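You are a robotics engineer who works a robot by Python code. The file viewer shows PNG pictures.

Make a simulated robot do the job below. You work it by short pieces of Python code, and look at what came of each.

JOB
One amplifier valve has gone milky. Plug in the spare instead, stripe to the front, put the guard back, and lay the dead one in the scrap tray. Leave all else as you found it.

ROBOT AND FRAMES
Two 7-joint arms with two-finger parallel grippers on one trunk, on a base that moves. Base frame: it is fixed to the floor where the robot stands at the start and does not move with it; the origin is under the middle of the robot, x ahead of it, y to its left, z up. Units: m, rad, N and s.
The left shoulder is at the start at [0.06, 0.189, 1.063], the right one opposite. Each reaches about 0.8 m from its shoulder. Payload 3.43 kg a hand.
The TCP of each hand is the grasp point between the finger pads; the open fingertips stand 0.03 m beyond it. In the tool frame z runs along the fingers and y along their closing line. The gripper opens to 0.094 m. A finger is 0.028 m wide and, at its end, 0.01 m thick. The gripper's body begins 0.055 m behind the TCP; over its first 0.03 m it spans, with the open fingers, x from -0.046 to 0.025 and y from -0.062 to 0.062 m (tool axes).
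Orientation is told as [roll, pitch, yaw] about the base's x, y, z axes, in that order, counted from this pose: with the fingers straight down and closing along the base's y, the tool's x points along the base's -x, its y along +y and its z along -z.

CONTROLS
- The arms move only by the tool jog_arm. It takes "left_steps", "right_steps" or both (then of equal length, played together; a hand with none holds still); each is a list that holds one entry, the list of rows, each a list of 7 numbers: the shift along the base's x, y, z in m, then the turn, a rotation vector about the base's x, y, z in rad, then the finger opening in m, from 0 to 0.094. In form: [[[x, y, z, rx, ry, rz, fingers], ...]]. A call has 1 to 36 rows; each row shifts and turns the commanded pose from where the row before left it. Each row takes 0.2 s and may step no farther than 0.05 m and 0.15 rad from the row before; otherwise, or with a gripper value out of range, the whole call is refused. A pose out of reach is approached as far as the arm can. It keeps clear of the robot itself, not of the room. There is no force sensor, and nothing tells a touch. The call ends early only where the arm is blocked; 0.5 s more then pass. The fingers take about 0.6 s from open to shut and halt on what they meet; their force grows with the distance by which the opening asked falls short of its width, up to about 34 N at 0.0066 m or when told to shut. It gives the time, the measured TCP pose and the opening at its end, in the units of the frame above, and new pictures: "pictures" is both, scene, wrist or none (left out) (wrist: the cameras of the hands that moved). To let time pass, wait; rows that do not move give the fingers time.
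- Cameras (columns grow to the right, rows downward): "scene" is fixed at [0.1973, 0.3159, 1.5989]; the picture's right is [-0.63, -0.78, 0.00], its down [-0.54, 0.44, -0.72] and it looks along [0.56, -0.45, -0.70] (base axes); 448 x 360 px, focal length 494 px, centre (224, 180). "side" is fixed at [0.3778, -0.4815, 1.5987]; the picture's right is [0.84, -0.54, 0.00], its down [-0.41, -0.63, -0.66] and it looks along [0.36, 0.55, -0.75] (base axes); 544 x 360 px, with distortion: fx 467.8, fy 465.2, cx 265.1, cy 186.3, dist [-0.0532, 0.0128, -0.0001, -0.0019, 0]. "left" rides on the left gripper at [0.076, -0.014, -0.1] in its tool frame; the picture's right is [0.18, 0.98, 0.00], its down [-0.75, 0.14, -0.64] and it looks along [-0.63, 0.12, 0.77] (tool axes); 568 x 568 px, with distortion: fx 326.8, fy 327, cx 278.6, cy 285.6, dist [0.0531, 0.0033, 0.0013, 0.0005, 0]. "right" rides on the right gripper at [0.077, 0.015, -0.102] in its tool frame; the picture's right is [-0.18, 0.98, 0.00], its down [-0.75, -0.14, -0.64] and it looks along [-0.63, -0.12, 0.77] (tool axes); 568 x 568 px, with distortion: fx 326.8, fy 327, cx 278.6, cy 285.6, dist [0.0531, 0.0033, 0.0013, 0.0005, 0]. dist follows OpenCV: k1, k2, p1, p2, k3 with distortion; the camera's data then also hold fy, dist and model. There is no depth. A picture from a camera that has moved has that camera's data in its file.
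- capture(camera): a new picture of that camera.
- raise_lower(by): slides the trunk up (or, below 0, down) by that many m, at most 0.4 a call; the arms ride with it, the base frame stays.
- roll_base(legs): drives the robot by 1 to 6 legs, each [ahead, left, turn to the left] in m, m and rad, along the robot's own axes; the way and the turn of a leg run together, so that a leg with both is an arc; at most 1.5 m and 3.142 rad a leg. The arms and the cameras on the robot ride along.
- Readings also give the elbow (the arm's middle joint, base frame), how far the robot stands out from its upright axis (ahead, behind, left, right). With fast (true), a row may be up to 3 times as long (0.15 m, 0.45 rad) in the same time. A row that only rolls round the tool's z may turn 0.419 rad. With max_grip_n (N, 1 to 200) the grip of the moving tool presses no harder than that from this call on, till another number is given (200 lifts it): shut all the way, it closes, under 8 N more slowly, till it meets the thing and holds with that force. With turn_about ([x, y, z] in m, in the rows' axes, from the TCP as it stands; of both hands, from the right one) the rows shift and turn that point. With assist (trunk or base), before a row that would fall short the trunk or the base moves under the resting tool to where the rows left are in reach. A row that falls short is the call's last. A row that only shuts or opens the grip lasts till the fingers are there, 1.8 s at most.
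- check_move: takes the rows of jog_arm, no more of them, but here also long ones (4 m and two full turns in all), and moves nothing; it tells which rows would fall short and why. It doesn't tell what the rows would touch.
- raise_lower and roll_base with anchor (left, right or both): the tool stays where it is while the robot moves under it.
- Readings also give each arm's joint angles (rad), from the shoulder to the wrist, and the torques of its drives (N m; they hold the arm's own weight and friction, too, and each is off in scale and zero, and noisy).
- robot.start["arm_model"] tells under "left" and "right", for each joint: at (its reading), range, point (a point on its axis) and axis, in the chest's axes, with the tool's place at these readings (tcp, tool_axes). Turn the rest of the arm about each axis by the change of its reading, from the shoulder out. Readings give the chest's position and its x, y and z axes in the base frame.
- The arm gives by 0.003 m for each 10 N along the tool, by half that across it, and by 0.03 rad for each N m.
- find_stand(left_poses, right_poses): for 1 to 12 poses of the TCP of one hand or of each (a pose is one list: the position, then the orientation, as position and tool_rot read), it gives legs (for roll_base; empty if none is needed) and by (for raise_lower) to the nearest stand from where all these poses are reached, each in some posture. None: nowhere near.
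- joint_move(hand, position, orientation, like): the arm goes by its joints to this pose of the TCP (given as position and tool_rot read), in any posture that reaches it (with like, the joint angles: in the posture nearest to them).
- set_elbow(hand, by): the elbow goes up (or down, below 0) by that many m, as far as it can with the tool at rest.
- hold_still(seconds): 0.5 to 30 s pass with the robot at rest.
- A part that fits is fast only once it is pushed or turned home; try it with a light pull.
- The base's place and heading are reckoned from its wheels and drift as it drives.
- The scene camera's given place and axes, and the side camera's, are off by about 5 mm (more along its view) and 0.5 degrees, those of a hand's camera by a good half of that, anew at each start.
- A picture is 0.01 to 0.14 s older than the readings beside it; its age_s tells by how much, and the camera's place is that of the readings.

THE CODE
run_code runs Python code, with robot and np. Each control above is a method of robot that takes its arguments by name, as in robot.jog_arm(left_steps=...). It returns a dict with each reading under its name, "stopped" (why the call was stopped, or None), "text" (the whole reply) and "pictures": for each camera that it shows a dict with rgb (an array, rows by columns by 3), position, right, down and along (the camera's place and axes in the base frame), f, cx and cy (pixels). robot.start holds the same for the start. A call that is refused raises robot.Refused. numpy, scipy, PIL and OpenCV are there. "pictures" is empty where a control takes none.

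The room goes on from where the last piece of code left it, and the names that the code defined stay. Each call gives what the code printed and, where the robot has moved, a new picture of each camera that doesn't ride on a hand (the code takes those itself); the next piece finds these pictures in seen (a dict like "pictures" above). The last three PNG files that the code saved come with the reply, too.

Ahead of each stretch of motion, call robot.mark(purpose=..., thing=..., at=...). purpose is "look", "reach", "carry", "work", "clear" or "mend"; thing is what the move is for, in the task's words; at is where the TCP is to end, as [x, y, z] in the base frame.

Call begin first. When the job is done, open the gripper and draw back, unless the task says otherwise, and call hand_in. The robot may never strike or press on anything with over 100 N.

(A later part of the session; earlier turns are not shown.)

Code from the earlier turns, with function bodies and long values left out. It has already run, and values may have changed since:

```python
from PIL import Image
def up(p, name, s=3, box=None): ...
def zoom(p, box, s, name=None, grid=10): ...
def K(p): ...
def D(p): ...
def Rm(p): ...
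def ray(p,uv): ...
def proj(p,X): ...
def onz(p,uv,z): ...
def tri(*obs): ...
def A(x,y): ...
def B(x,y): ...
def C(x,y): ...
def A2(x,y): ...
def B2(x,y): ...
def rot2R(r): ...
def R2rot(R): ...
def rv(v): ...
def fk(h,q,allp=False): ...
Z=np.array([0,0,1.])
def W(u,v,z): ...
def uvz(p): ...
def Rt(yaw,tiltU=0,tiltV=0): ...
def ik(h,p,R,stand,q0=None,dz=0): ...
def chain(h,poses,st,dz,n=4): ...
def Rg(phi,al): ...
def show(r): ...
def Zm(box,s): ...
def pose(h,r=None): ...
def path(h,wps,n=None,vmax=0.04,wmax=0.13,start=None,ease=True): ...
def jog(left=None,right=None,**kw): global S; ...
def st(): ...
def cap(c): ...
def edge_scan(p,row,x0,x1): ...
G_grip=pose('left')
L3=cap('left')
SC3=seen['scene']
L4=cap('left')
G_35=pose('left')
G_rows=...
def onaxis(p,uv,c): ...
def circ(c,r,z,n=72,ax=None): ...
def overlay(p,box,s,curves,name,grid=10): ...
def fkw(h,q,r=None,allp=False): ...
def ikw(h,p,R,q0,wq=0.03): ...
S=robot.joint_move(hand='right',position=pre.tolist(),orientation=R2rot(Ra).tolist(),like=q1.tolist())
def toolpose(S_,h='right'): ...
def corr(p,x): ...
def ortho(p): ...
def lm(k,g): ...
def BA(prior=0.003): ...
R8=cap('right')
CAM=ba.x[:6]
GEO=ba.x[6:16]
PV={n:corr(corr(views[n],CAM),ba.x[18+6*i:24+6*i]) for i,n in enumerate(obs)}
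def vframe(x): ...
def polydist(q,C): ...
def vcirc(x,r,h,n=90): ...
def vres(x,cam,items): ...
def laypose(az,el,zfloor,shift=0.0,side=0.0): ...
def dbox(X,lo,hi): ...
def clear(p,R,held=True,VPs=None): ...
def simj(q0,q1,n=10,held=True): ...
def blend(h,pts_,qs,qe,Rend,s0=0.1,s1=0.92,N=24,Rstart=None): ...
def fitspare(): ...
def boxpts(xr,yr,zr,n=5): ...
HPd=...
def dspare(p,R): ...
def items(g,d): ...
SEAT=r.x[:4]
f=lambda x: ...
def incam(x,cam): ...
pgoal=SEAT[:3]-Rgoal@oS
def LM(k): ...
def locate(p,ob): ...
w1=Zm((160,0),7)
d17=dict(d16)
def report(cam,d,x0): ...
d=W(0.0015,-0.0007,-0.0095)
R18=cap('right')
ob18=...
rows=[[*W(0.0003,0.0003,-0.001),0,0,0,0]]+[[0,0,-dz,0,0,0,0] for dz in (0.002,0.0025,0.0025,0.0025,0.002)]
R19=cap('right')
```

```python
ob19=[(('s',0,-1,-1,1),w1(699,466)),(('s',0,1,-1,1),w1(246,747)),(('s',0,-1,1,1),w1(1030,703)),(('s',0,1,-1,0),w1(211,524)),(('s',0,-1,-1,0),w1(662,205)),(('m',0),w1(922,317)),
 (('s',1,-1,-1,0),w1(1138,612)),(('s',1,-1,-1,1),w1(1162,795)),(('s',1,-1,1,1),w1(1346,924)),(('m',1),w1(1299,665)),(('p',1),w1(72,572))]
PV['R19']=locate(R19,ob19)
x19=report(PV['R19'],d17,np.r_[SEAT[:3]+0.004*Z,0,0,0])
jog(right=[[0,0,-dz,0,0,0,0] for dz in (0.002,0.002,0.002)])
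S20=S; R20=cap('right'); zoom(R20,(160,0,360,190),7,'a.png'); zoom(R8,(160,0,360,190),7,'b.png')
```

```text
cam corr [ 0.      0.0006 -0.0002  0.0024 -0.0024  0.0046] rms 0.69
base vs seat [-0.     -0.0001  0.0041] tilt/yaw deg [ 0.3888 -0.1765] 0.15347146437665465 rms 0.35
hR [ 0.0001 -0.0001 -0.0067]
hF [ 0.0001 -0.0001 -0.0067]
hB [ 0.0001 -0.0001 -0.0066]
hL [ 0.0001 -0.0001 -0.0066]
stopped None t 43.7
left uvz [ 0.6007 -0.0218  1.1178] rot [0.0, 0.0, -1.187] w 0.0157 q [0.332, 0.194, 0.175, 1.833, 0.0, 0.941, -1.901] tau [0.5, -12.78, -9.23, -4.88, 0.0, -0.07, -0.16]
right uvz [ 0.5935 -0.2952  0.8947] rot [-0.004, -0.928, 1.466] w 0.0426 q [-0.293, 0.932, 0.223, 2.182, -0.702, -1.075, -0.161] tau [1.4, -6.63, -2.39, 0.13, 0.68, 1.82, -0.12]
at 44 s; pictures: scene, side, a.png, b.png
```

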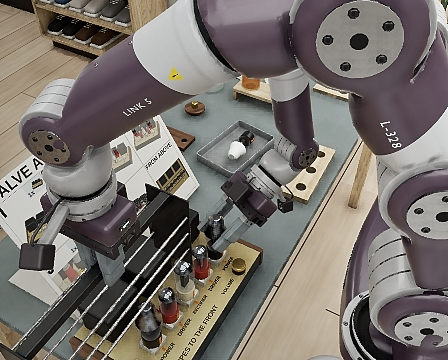

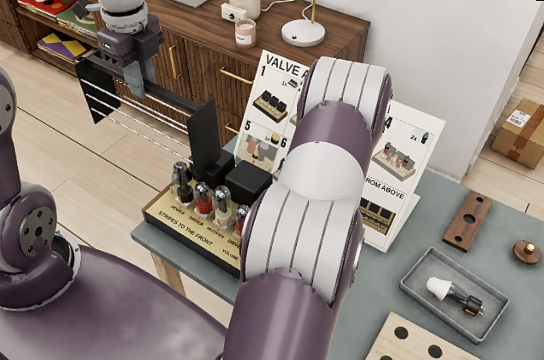

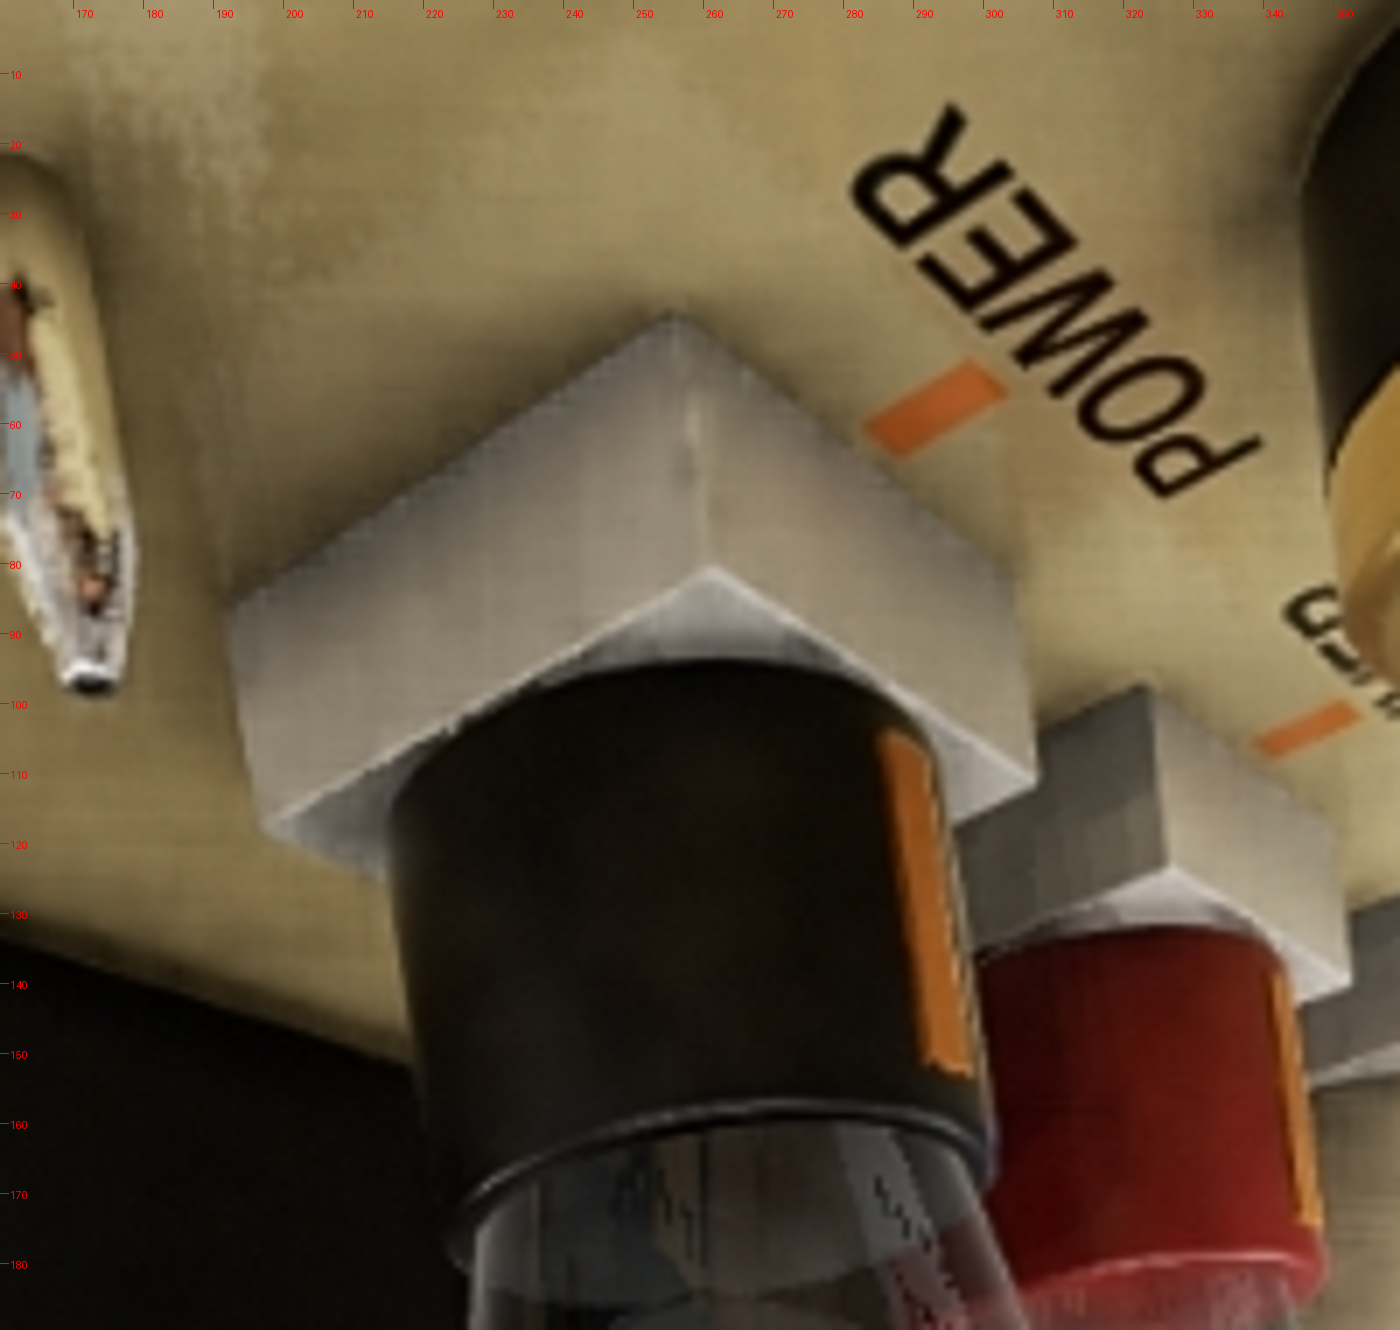

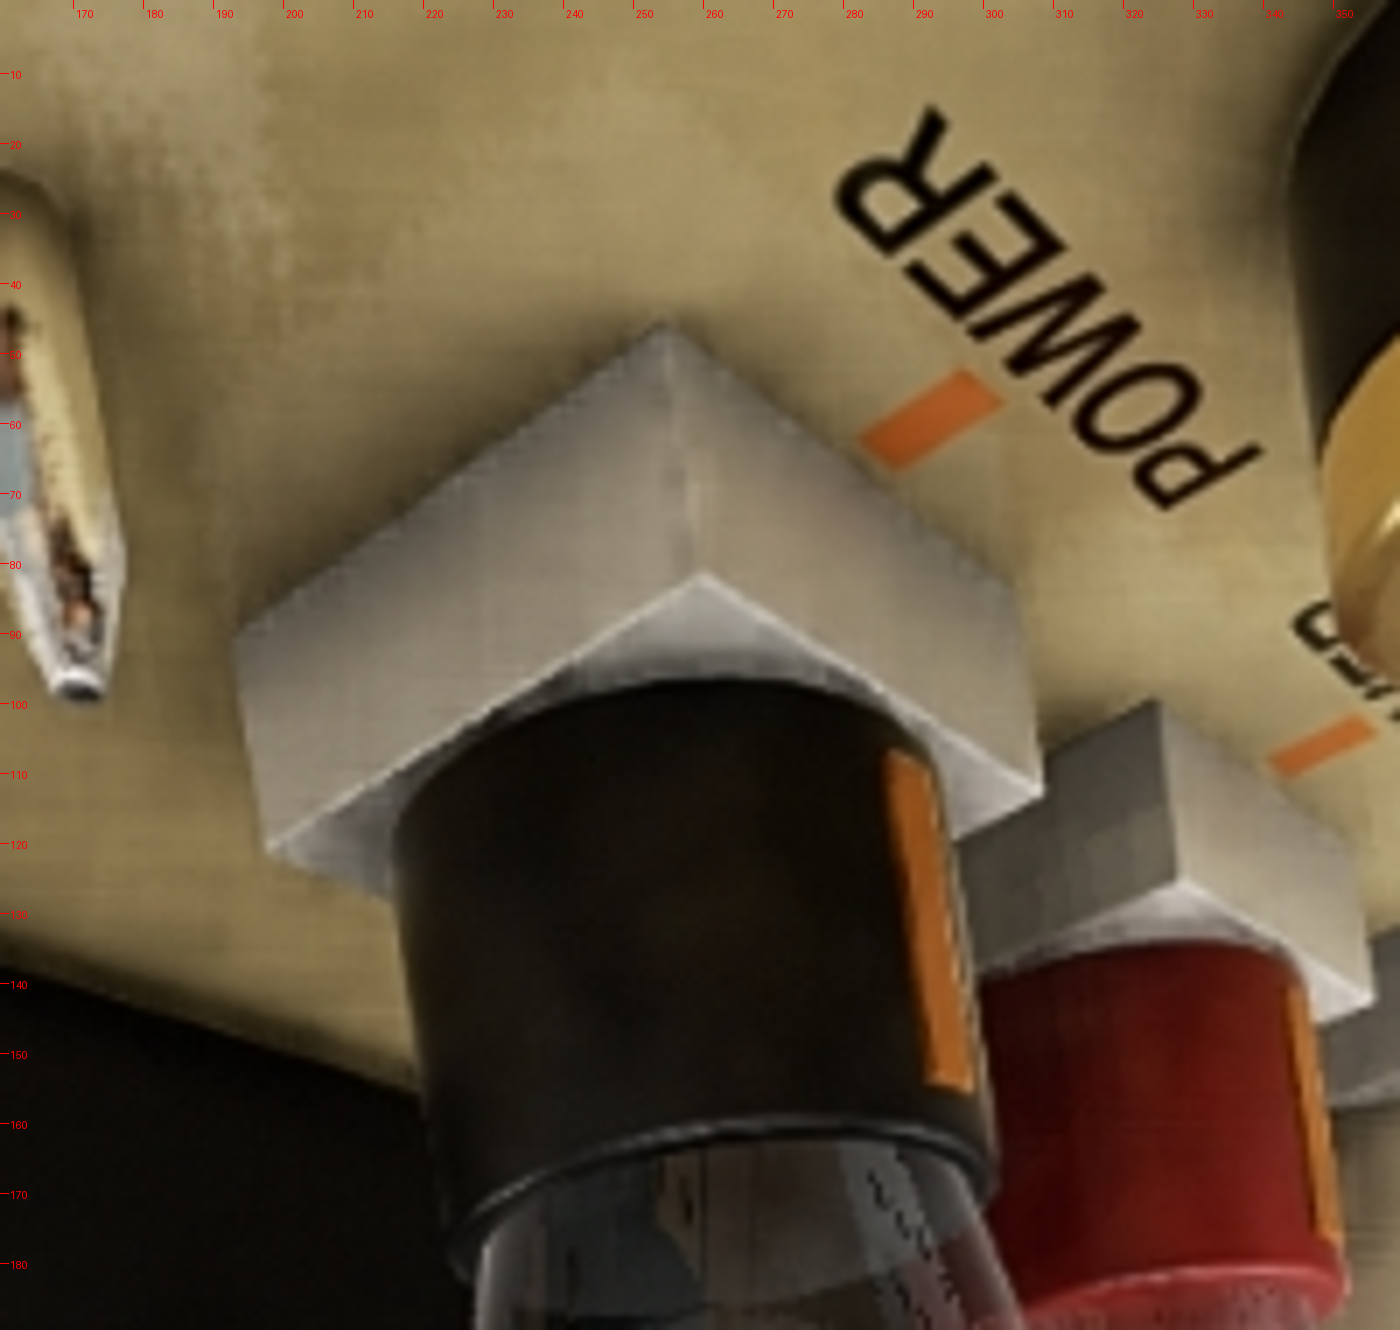

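```python
jog(right=[[0,0,dz,0,0,0,0] for dz in (0.003,0.0027)])
S21=S; R21=cap('right'); zoom(R21,(160,0,360,190),7,'a.png')
```

```text
stopped None t 44.3
left uvz [ 0.6012 -0.0218  1.1172] rot [0.0, -0.002, -1.186] w 0.0157 q [0.332, 0.19, 0.173, 1.834, 0.0, 0.942, -1.901] tau [0.64, -13.3, -9.31, -4.68, -0.01, -0.09, -0.17]
right uvz [ 0.5935 -0.295   0.8947] rot [-0.005, -0.927, 1.467] w 0.0426 q [-0.295, 0.925, 0.225, 2.187, -0.696, -1.075, -0.164] tau [0.72, -13.0, -5.31, 0.5, 0.13, -0.54, -0.07]
at 44 s; pictures: scene, side, a.png
```

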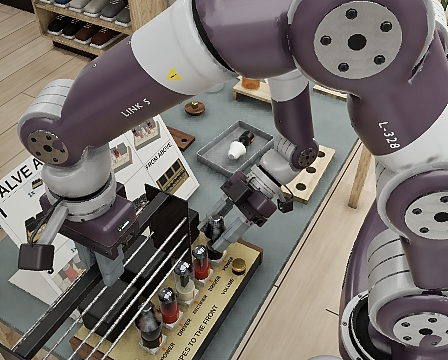

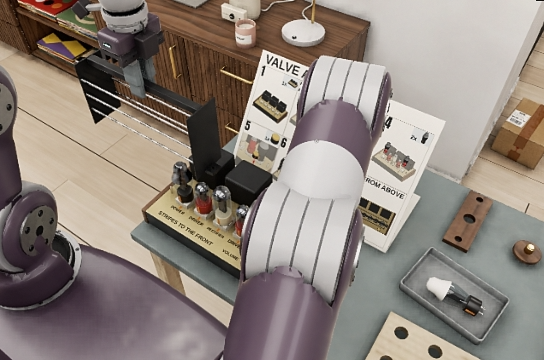

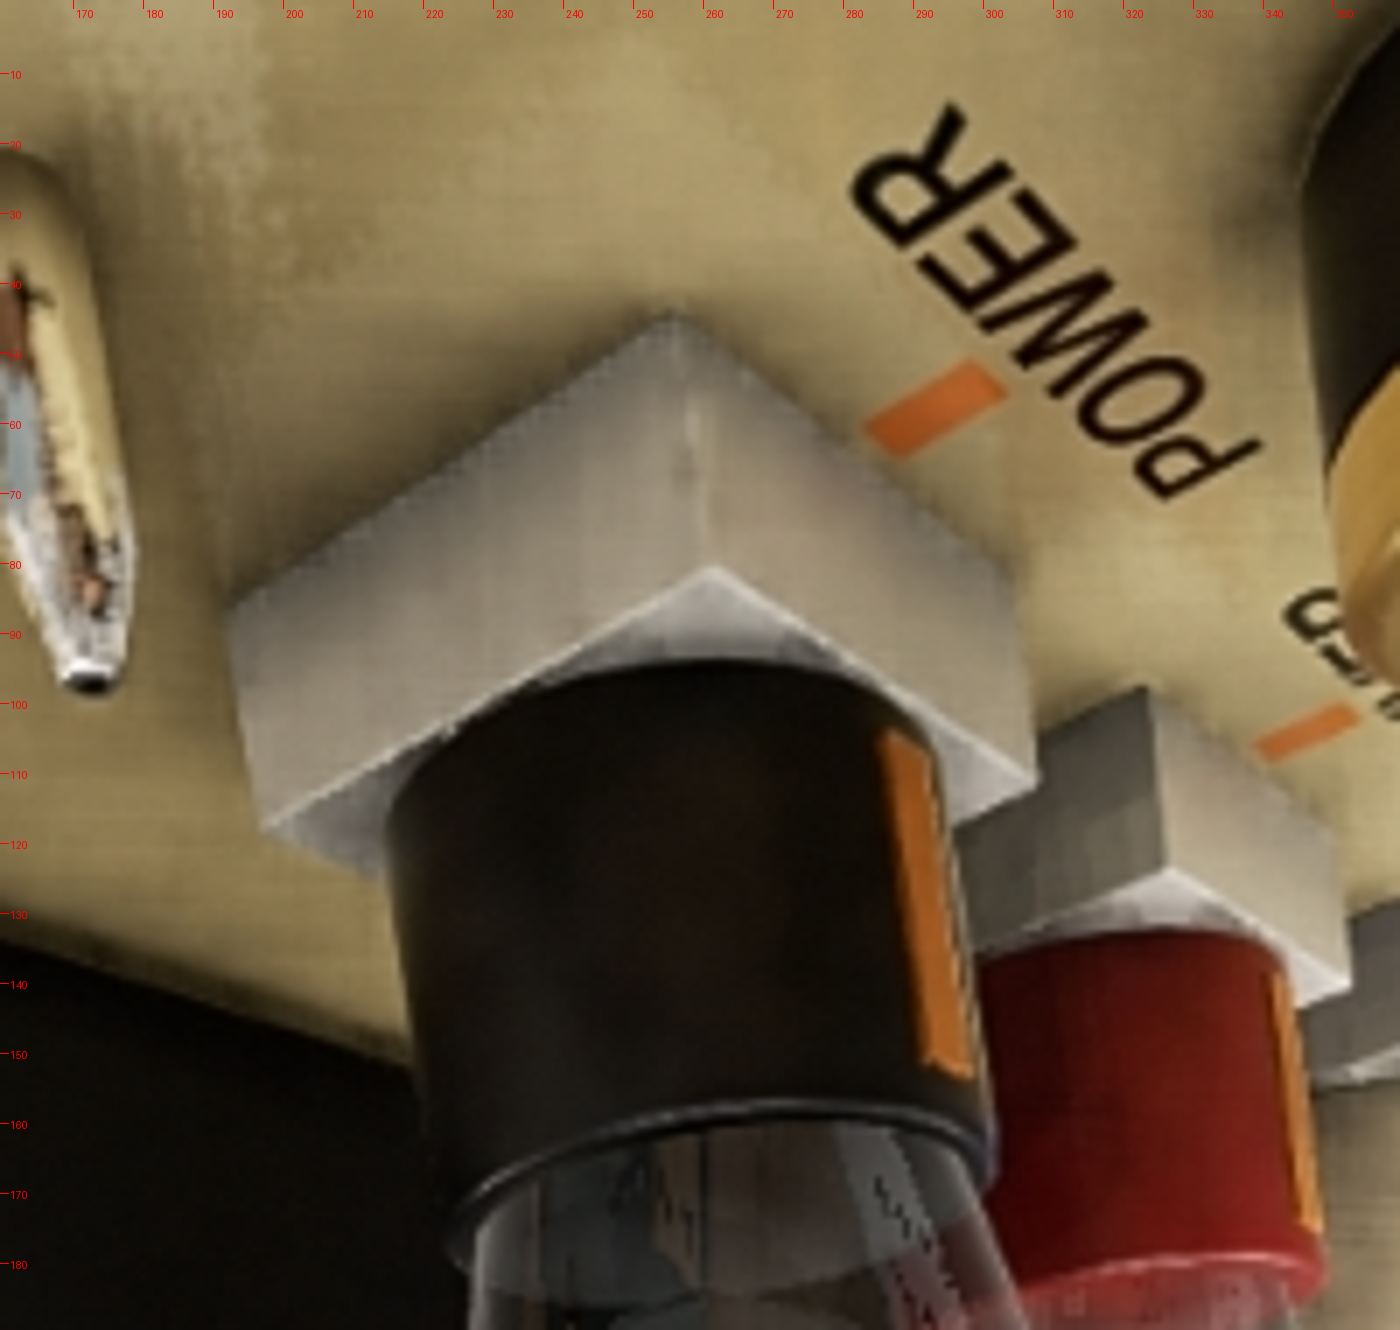

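```python
jog(right=[[0,0,0.0022,0,0,0,0]])
S22=S; R22=cap('right'); zoom(R22,(160,0,360,190),7,'a.png')
```

```text
stopped None t 44.8
left uvz [ 0.6011 -0.0219  1.1174] rot [0.0, 0.0, -1.187] w 0.0157 q [0.333, 0.188, 0.173, 1.836, 0.0, 0.942, -1.901] tau [0.56, -13.27, -9.25, -4.51, 0.0, -0.03, -0.19]
right uvz [ 0.5945 -0.2934  0.895 ] rot [-0.006, -0.92, 1.467] w 0.0426 q [-0.3, 0.922, 0.225, 2.189, -0.693, -1.065, -0.161] tau [0.31, -16.07, -7.84, -0.23, -0.22, -2.04, 0.03]
at 45 s; pictures: scene, side, a.png
```

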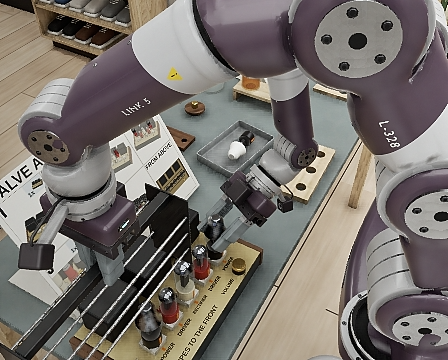

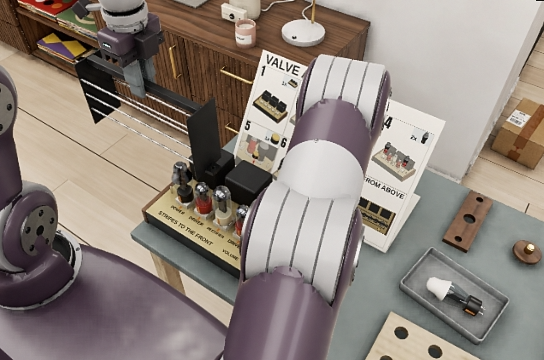

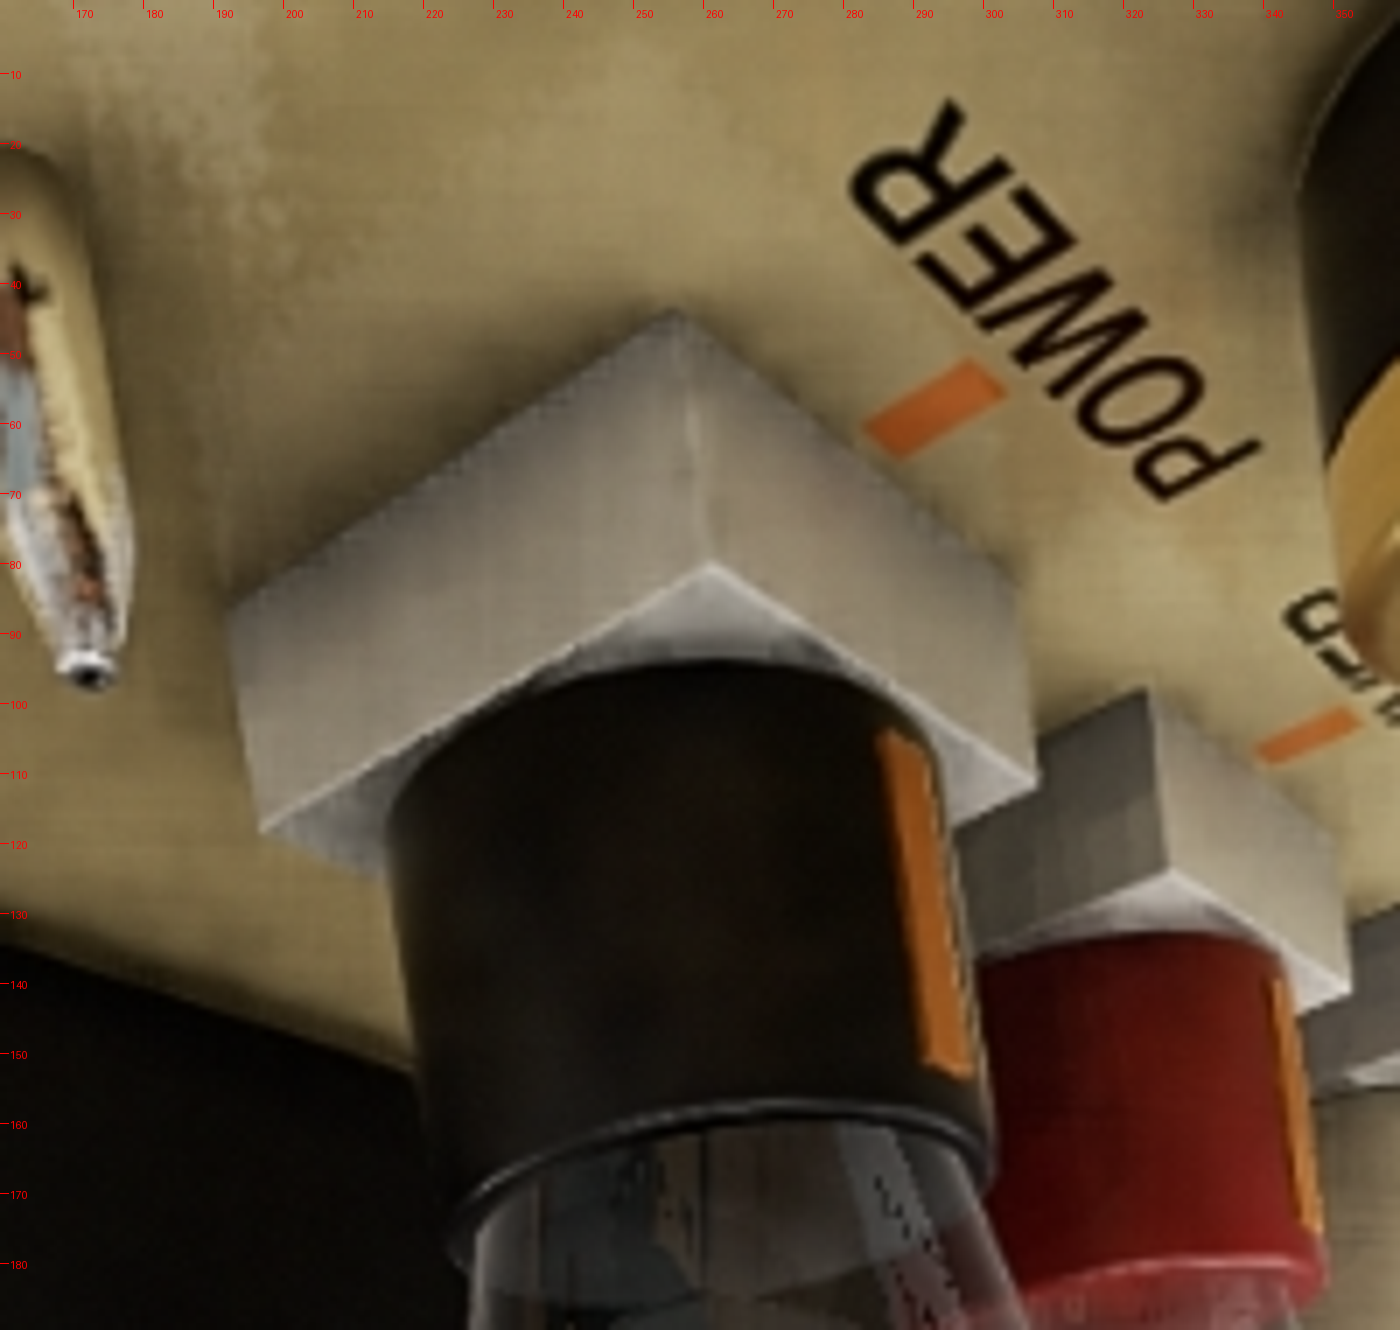

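```python
L6=cap('left')
A_=np.asarray(L6['rgb']).copy(); Bm=np.asarray(L4['rgb'])
mix=np.dstack([A_.mean(2),Bm.mean(2),Bm.mean(2)]).astype(np.uint8)
zoom(dict(rgb=mix),(180,0,450,345),4,'a.png')
p0,Rr=pose('right')
Rpark=W(0.552,-0.425,0.95)
rr=[[0,0,-0.0015,0,0,0,0.056]]+path('right',[(p0-0.045*Rr[:,2],Rr,0.056),(Rpark,Rr,0.056)],vmax=0.035)
for x in rr: x[6]=0.056
rr.insert(1,[0,0,0,0,0,0,0.056])
ll=[[0]*7]*5+[[-x[0],-x[1],-x[2],0,0,0,0] for x in G_rows[::-1]]
pl_,_=pose('left'); p=p0.copy()
for i in range(max(len(ll),len(rr))):
    if i<len(rr): p=p+rr[i][:3]
    if i<len(ll): pl_=pl_+ll[i][:3]
    X=np.array([uvz(x) for x in p+HPd@Rr.T]); g=uvz(pl_)
    print(i,uvz(p).round(3),g.round(3),'hand-guard',round(dbox(X,[g[0]-.037,g[1]-.162,g[2]-.153],[g[0]+.037,g[1]+.162,g[2]-.005]),3))
print(uvz(G_35[0]),uvz(G_grip[0]))
print(robot.check_move(left_steps=[ll],right_steps=[rr+[[0,0,0,0,0,0,0.056]]*(len(ll)-len(rr))])['text'])
```

```text
0 [ 0.594 -0.293  0.894] [ 0.601 -0.022  1.117] hand-guard 0.097
1 [ 0.594 -0.293  0.894] [ 0.601 -0.022  1.117] hand-guard 0.097
2 [ 0.587 -0.305  0.906] [ 0.601 -0.022  1.117] hand-guard 0.095
3 [ 0.576 -0.329  0.923] [ 0.601 -0.022  1.117] hand-guard 0.106
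4 [ 0.567 -0.355  0.934] [ 0.601 -0.022  1.117] hand-guard 0.128
5 [ 0.559 -0.385  0.943] [ 0.601 -0.035  1.117] hand-guard 0.143
6 [ 0.554 -0.411  0.948] [ 0.601 -0.063  1.117] hand-guard 0.142
7 [ 0.552 -0.425  0.948] [ 0.601 -0.097  1.117] hand-guard 0.124
8 [ 0.552 -0.425  0.948] [ 0.601 -0.131  1.117] hand-guard 0.093
9 [ 0.552 -0.425  0.948] [ 0.601 -0.166  1.113] hand-guard 0.062
10 [ 0.552 -0.425  0.948] [ 0.601 -0.182  1.087] hand-guard 0.045
11 [ 0.552 -0.425  0.948] [ 0.601 -0.182  1.054] hand-guard 0.045
12 [ 0.552 -0.425  0.948] [ 0.601 -0.182  1.02 ] hand-guard 0.045
13 [ 0.552 -0.425  0.948] [ 0.601 -0.182  1.   ] hand-guard 0.045
[ 0.5994 -0.183   1.0009] [ 0.5997 -0.1823  0.9644]
every row is in reach
at 45 s; pictures: scene, side, a.png
```

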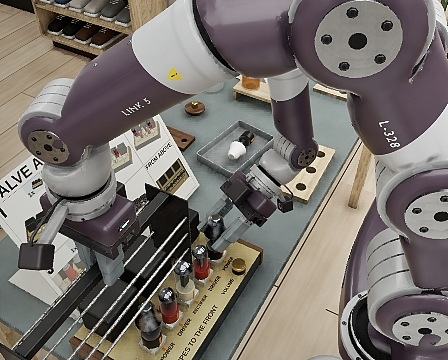

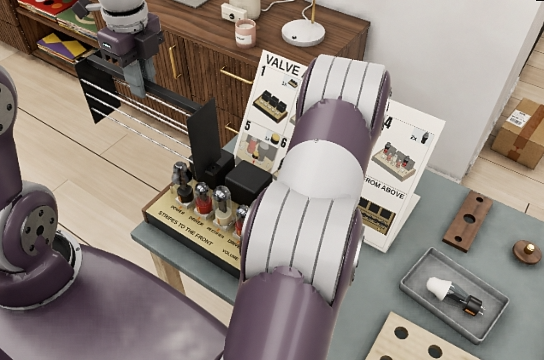

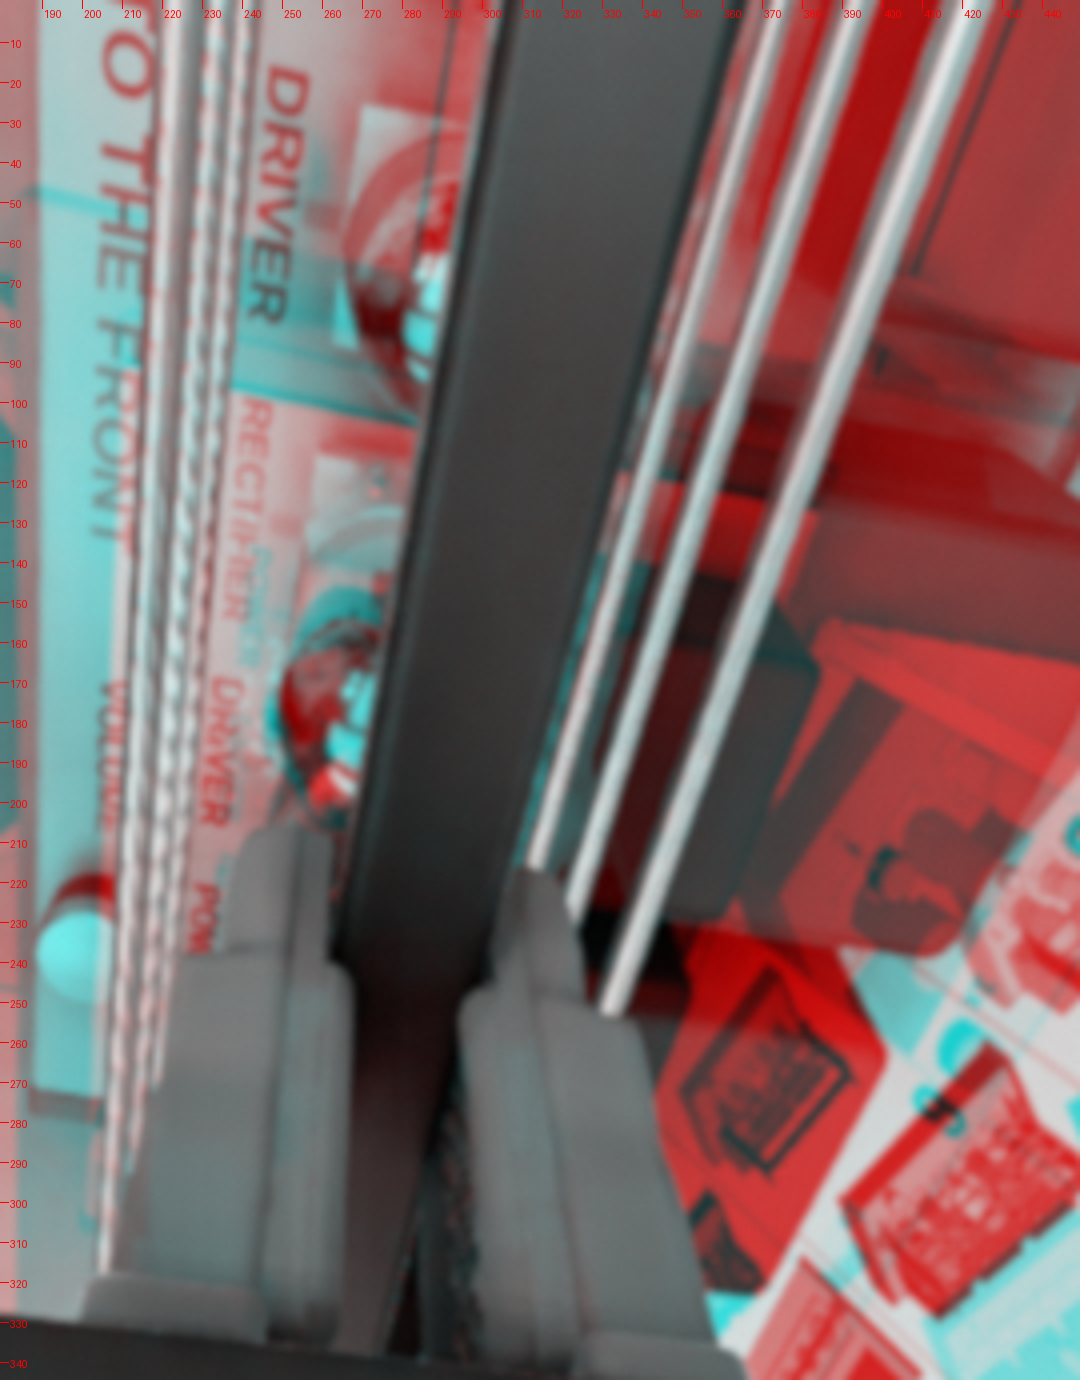

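```python
tot=-np.array(G_rows)[:,:3].sum(0); print(uvz(tot))
dv=[-0.015,-0.035,-0.042,-0.038,-0.022,-0.008,0,0,0,0]; dz=[0,0,0,0,-0.003,-0.014,-0.028,-0.032,-0.028,-0.012]
lr=np.array([W(0,a_,b_) for a_,b_ in zip(dv,dz)]); lr[4]+=tot-lr.sum(0); print(uvz(lr.sum(0)))
robot.mark(purpose='clear',thing='spare valve',at=Rpark.tolist())
jog(right=rr[:5])
robot.mark(purpose='carry',thing='guard',at=G_grip[0].tolist())
jog(left=[[*x,0,0,0,0] for x in lr],right=rr[5:])
S23=S; R23=cap('right'); L7=cap('left'); up(R23,'a.png',2)
A_=np.asarray(L7['rgb']); mix=np.dstack([A_.mean(2),Bm.mean(2),Bm.mean(2)]).astype(np.uint8); zoom(dict(rgb=mix),(170,0,480,345),4,'b.png')
print(uvz(G_35[0]),R2rot(G_35[1]))
```

```text
[ 0.    -0.16  -0.117]
[ 0.    -0.16  -0.117]
stopped None t 46.3
left uvz [ 0.5993 -0.0219  1.1168] rot [0.0, 0.0, -1.186] w 0.0157 q [0.333, 0.192, 0.173, 1.834, 0.0, 0.941, -1.901] tau [0.34, -13.19, -9.14, -4.75, -0.06, -0.1, -0.13]
right uvz [ 0.5651 -0.3578  0.9371] rot [-0.003, -0.918, 1.466] w 0.0565 q [-0.072, 0.752, 0.255, 2.379, -0.876, -1.063, -0.241] tau [-0.37, -11.12, -5.57, -0.2, -0.22, -0.84, 0.03]
stopped None t 49.5
left uvz [ 0.6007 -0.1845  0.9988] rot [0.0, 0.0, -1.186] w 0.0157 q [-0.127, 0.312, 0.344, 1.943, -0.002, 0.543, -1.44] tau [0.36, -14.39, -8.89, -3.25, -0.07, -0.11, -0.11]
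right uvz [ 0.5516 -0.4259  0.951 ] rot [-0.003, -0.918, 1.464] w 0.0565 q [0.237, 0.672, 0.291, 2.409, -1.159, -0.995, -0.272] tau [-0.27, -10.53, -5.4, -0.16, -0.25, -0.84, 0.02]
[ 0.5994 -0.183   1.0009] [ 0.     0.    -1.187]
at 50 s; pictures: scene, side, a.png, b.png
```

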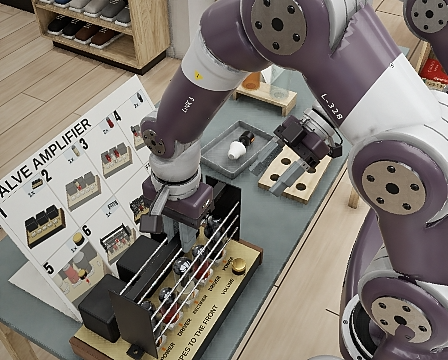

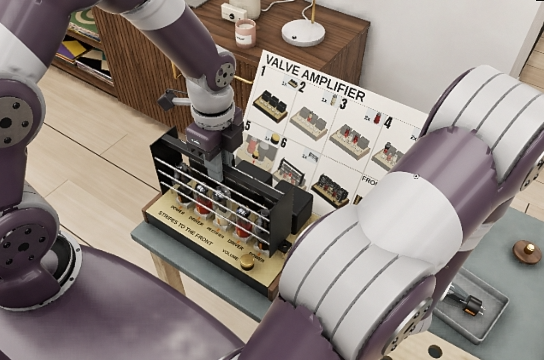

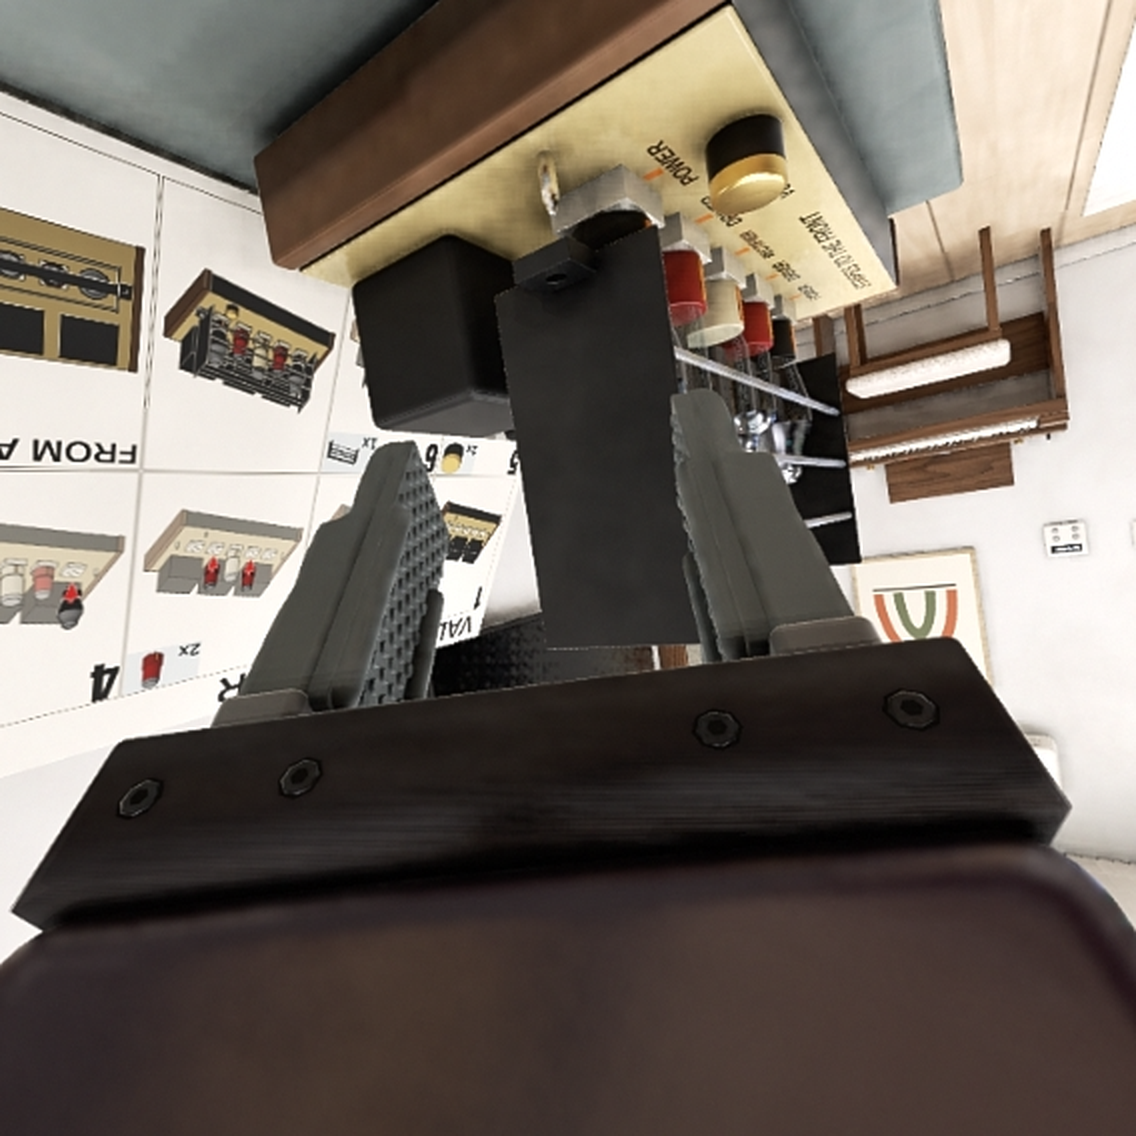

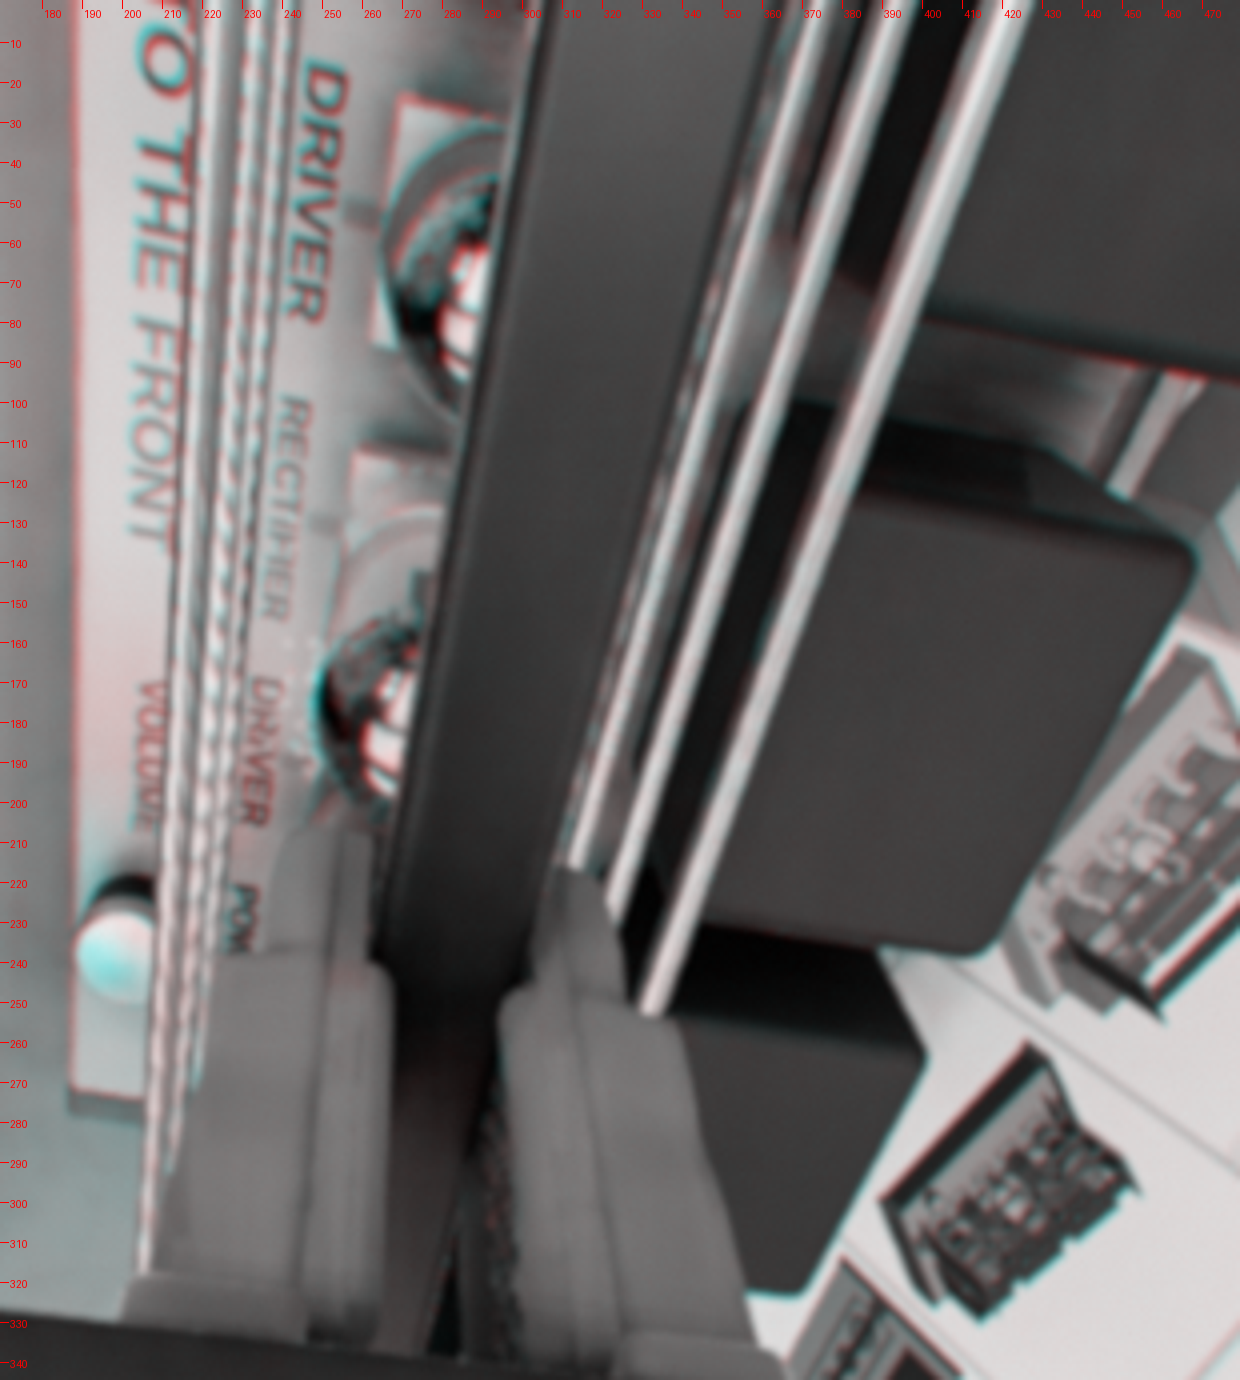

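```python
d=W(-0.0008,0.0013,-0.012)
jog(left=[[*(d*k),0,0,0,0] for k in (0.6,0.4)])
S24=S; R24=cap('right'); L8=cap('left'); 
P24=corr(ortho(R24),CAM)
pb=lm(('p',0),GEO)
overlay(P24,(230,60,350,170),10,[np.array([pb,pb+Z*0.04])],'a.png')
zoom(seen['scene'],(100,290,190,360),10,'b.png'); zoom(seen['side'],(135,120,310,290),6,'c.png')
```

```text
stopped None t 50.3
left uvz [ 0.5993 -0.1815  0.9868] rot [0.0, 0.0, -1.187] w 0.0157 q [-0.12, 0.328, 0.363, 1.944, -0.002, 0.504, -1.447] tau [0.42, -13.94, -8.89, -3.15, -0.1, 0.02, -0.12]
right uvz [ 0.5519 -0.4259  0.9513] rot [-0.003, -0.918, 1.466] w 0.0565 q [0.236, 0.672, 0.291, 2.407, -1.161, -0.995, -0.271] tau [0.24, -10.3, -4.95, 0.29, -0.16, -0.91, 0.01]
at 50 s; pictures: scene, side, a.png, b.png, c.png
```

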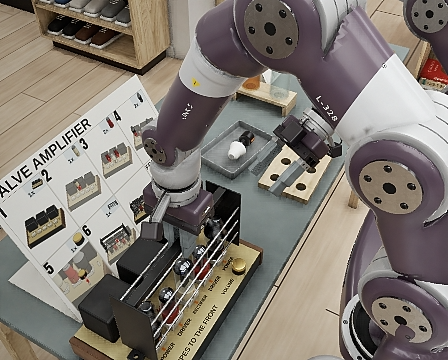

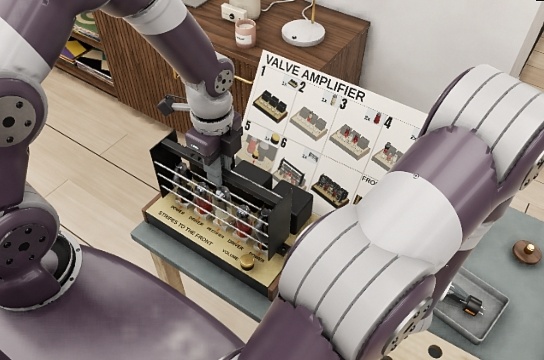

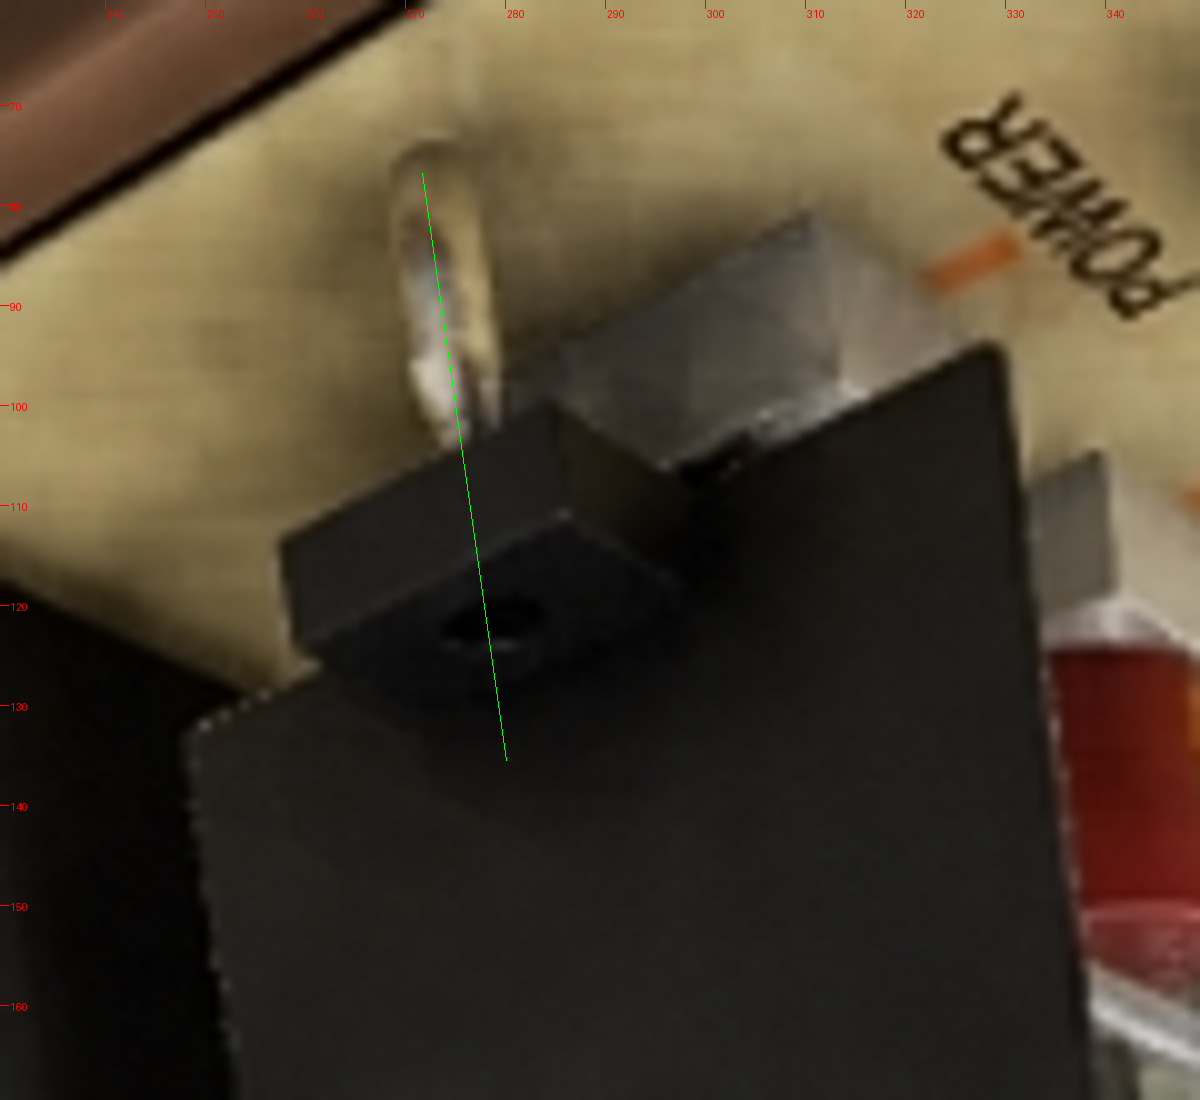

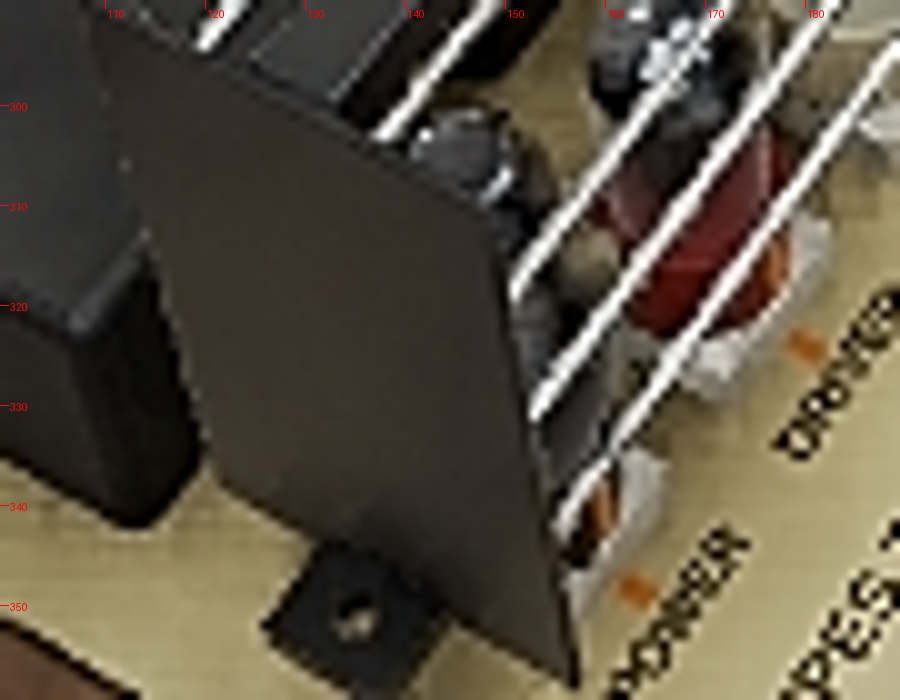

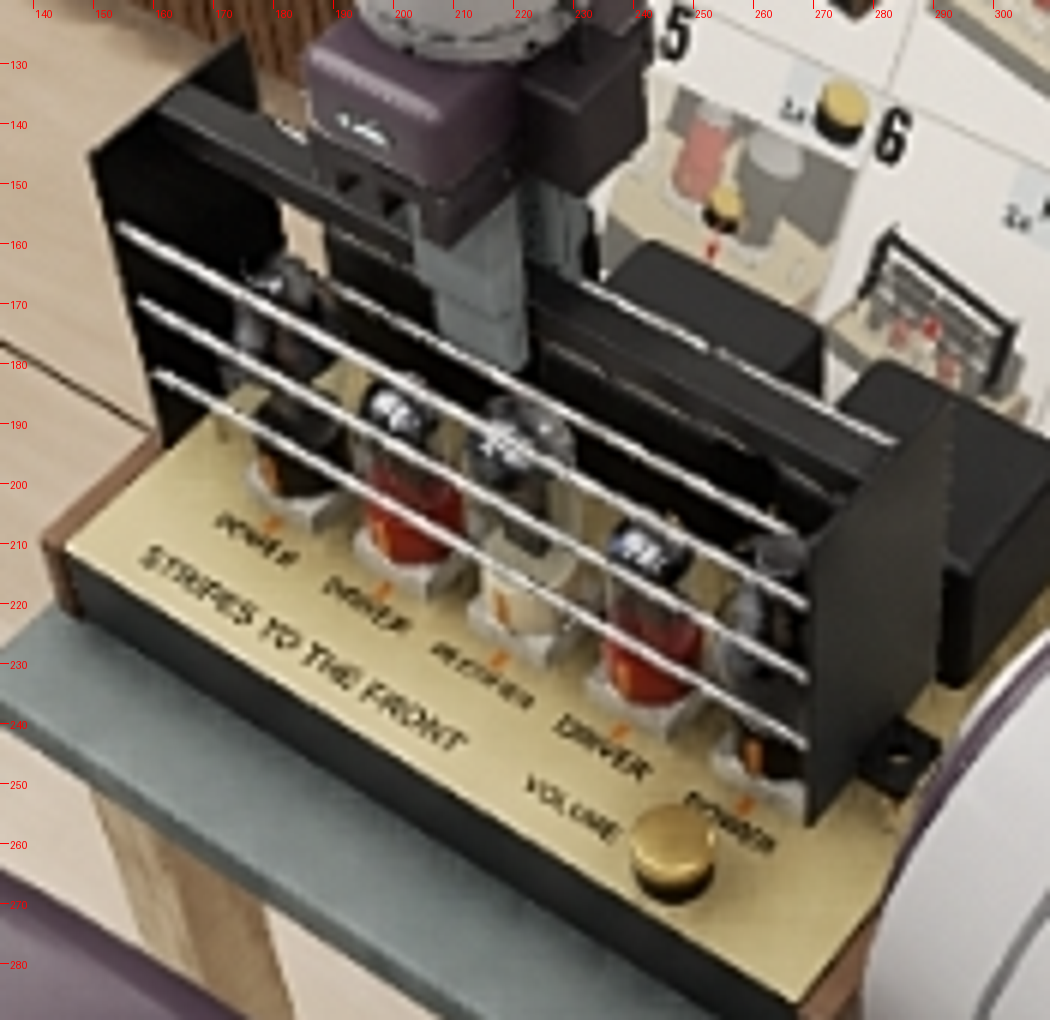

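```python
robot.mark(purpose='work',thing='guard',at=G_grip[0].tolist())
rows=[[*W(0,-0.0006,-0.002),0,0,0,0]]+[[0,0,-dz,0,0,0,0] for dz in (0.003,0.004,0.005,0.005,0.0035)]
jog(left=rows); print('orig',uvz(G_grip[0]))
S25=S; R25=cap('right'); L9=cap('left'); zoom(R25,(230,40,350,150),8,'a.png')
A_=np.asarray(L9['rgb']); B3=np.asarray(L3['rgb']); mix=np.dstack([A_.mean(2),B3.mean(2),B3.mean(2)]).astype(np.uint8); zoom(dict(rgb=mix),(170,0,480,345),3,'b.png')
Image.fromarray(np.hstack([np.asarray(zoom(seen['scene'],(100,290,190,360),7)),np.asarray(zoom(SC3,(100,290,190,360),7))])).save('c.png')
```

```text
stopped None t 51.8
left uvz [ 0.6004 -0.1828  0.9651] rot [0.0, 0.0, -1.187] w 0.0157 q [-0.122, 0.377, 0.391, 1.925, 0.0, 0.447, -1.445] tau [0.14, -14.26, -8.8, -2.89, 0.02, -0.24, -0.07]
right uvz [ 0.5519 -0.4259  0.9513] rot [-0.003, -0.918, 1.466] w 0.0565 q [0.236, 0.672, 0.291, 2.407, -1.161, -0.995, -0.271] tau [-0.1, -10.08, -5.11, 0.24, -0.22, -0.9, -0.04]
orig [ 0.5997 -0.1823  0.9644]
at 52 s; pictures: scene, side, a.png, b.png, c.png
```

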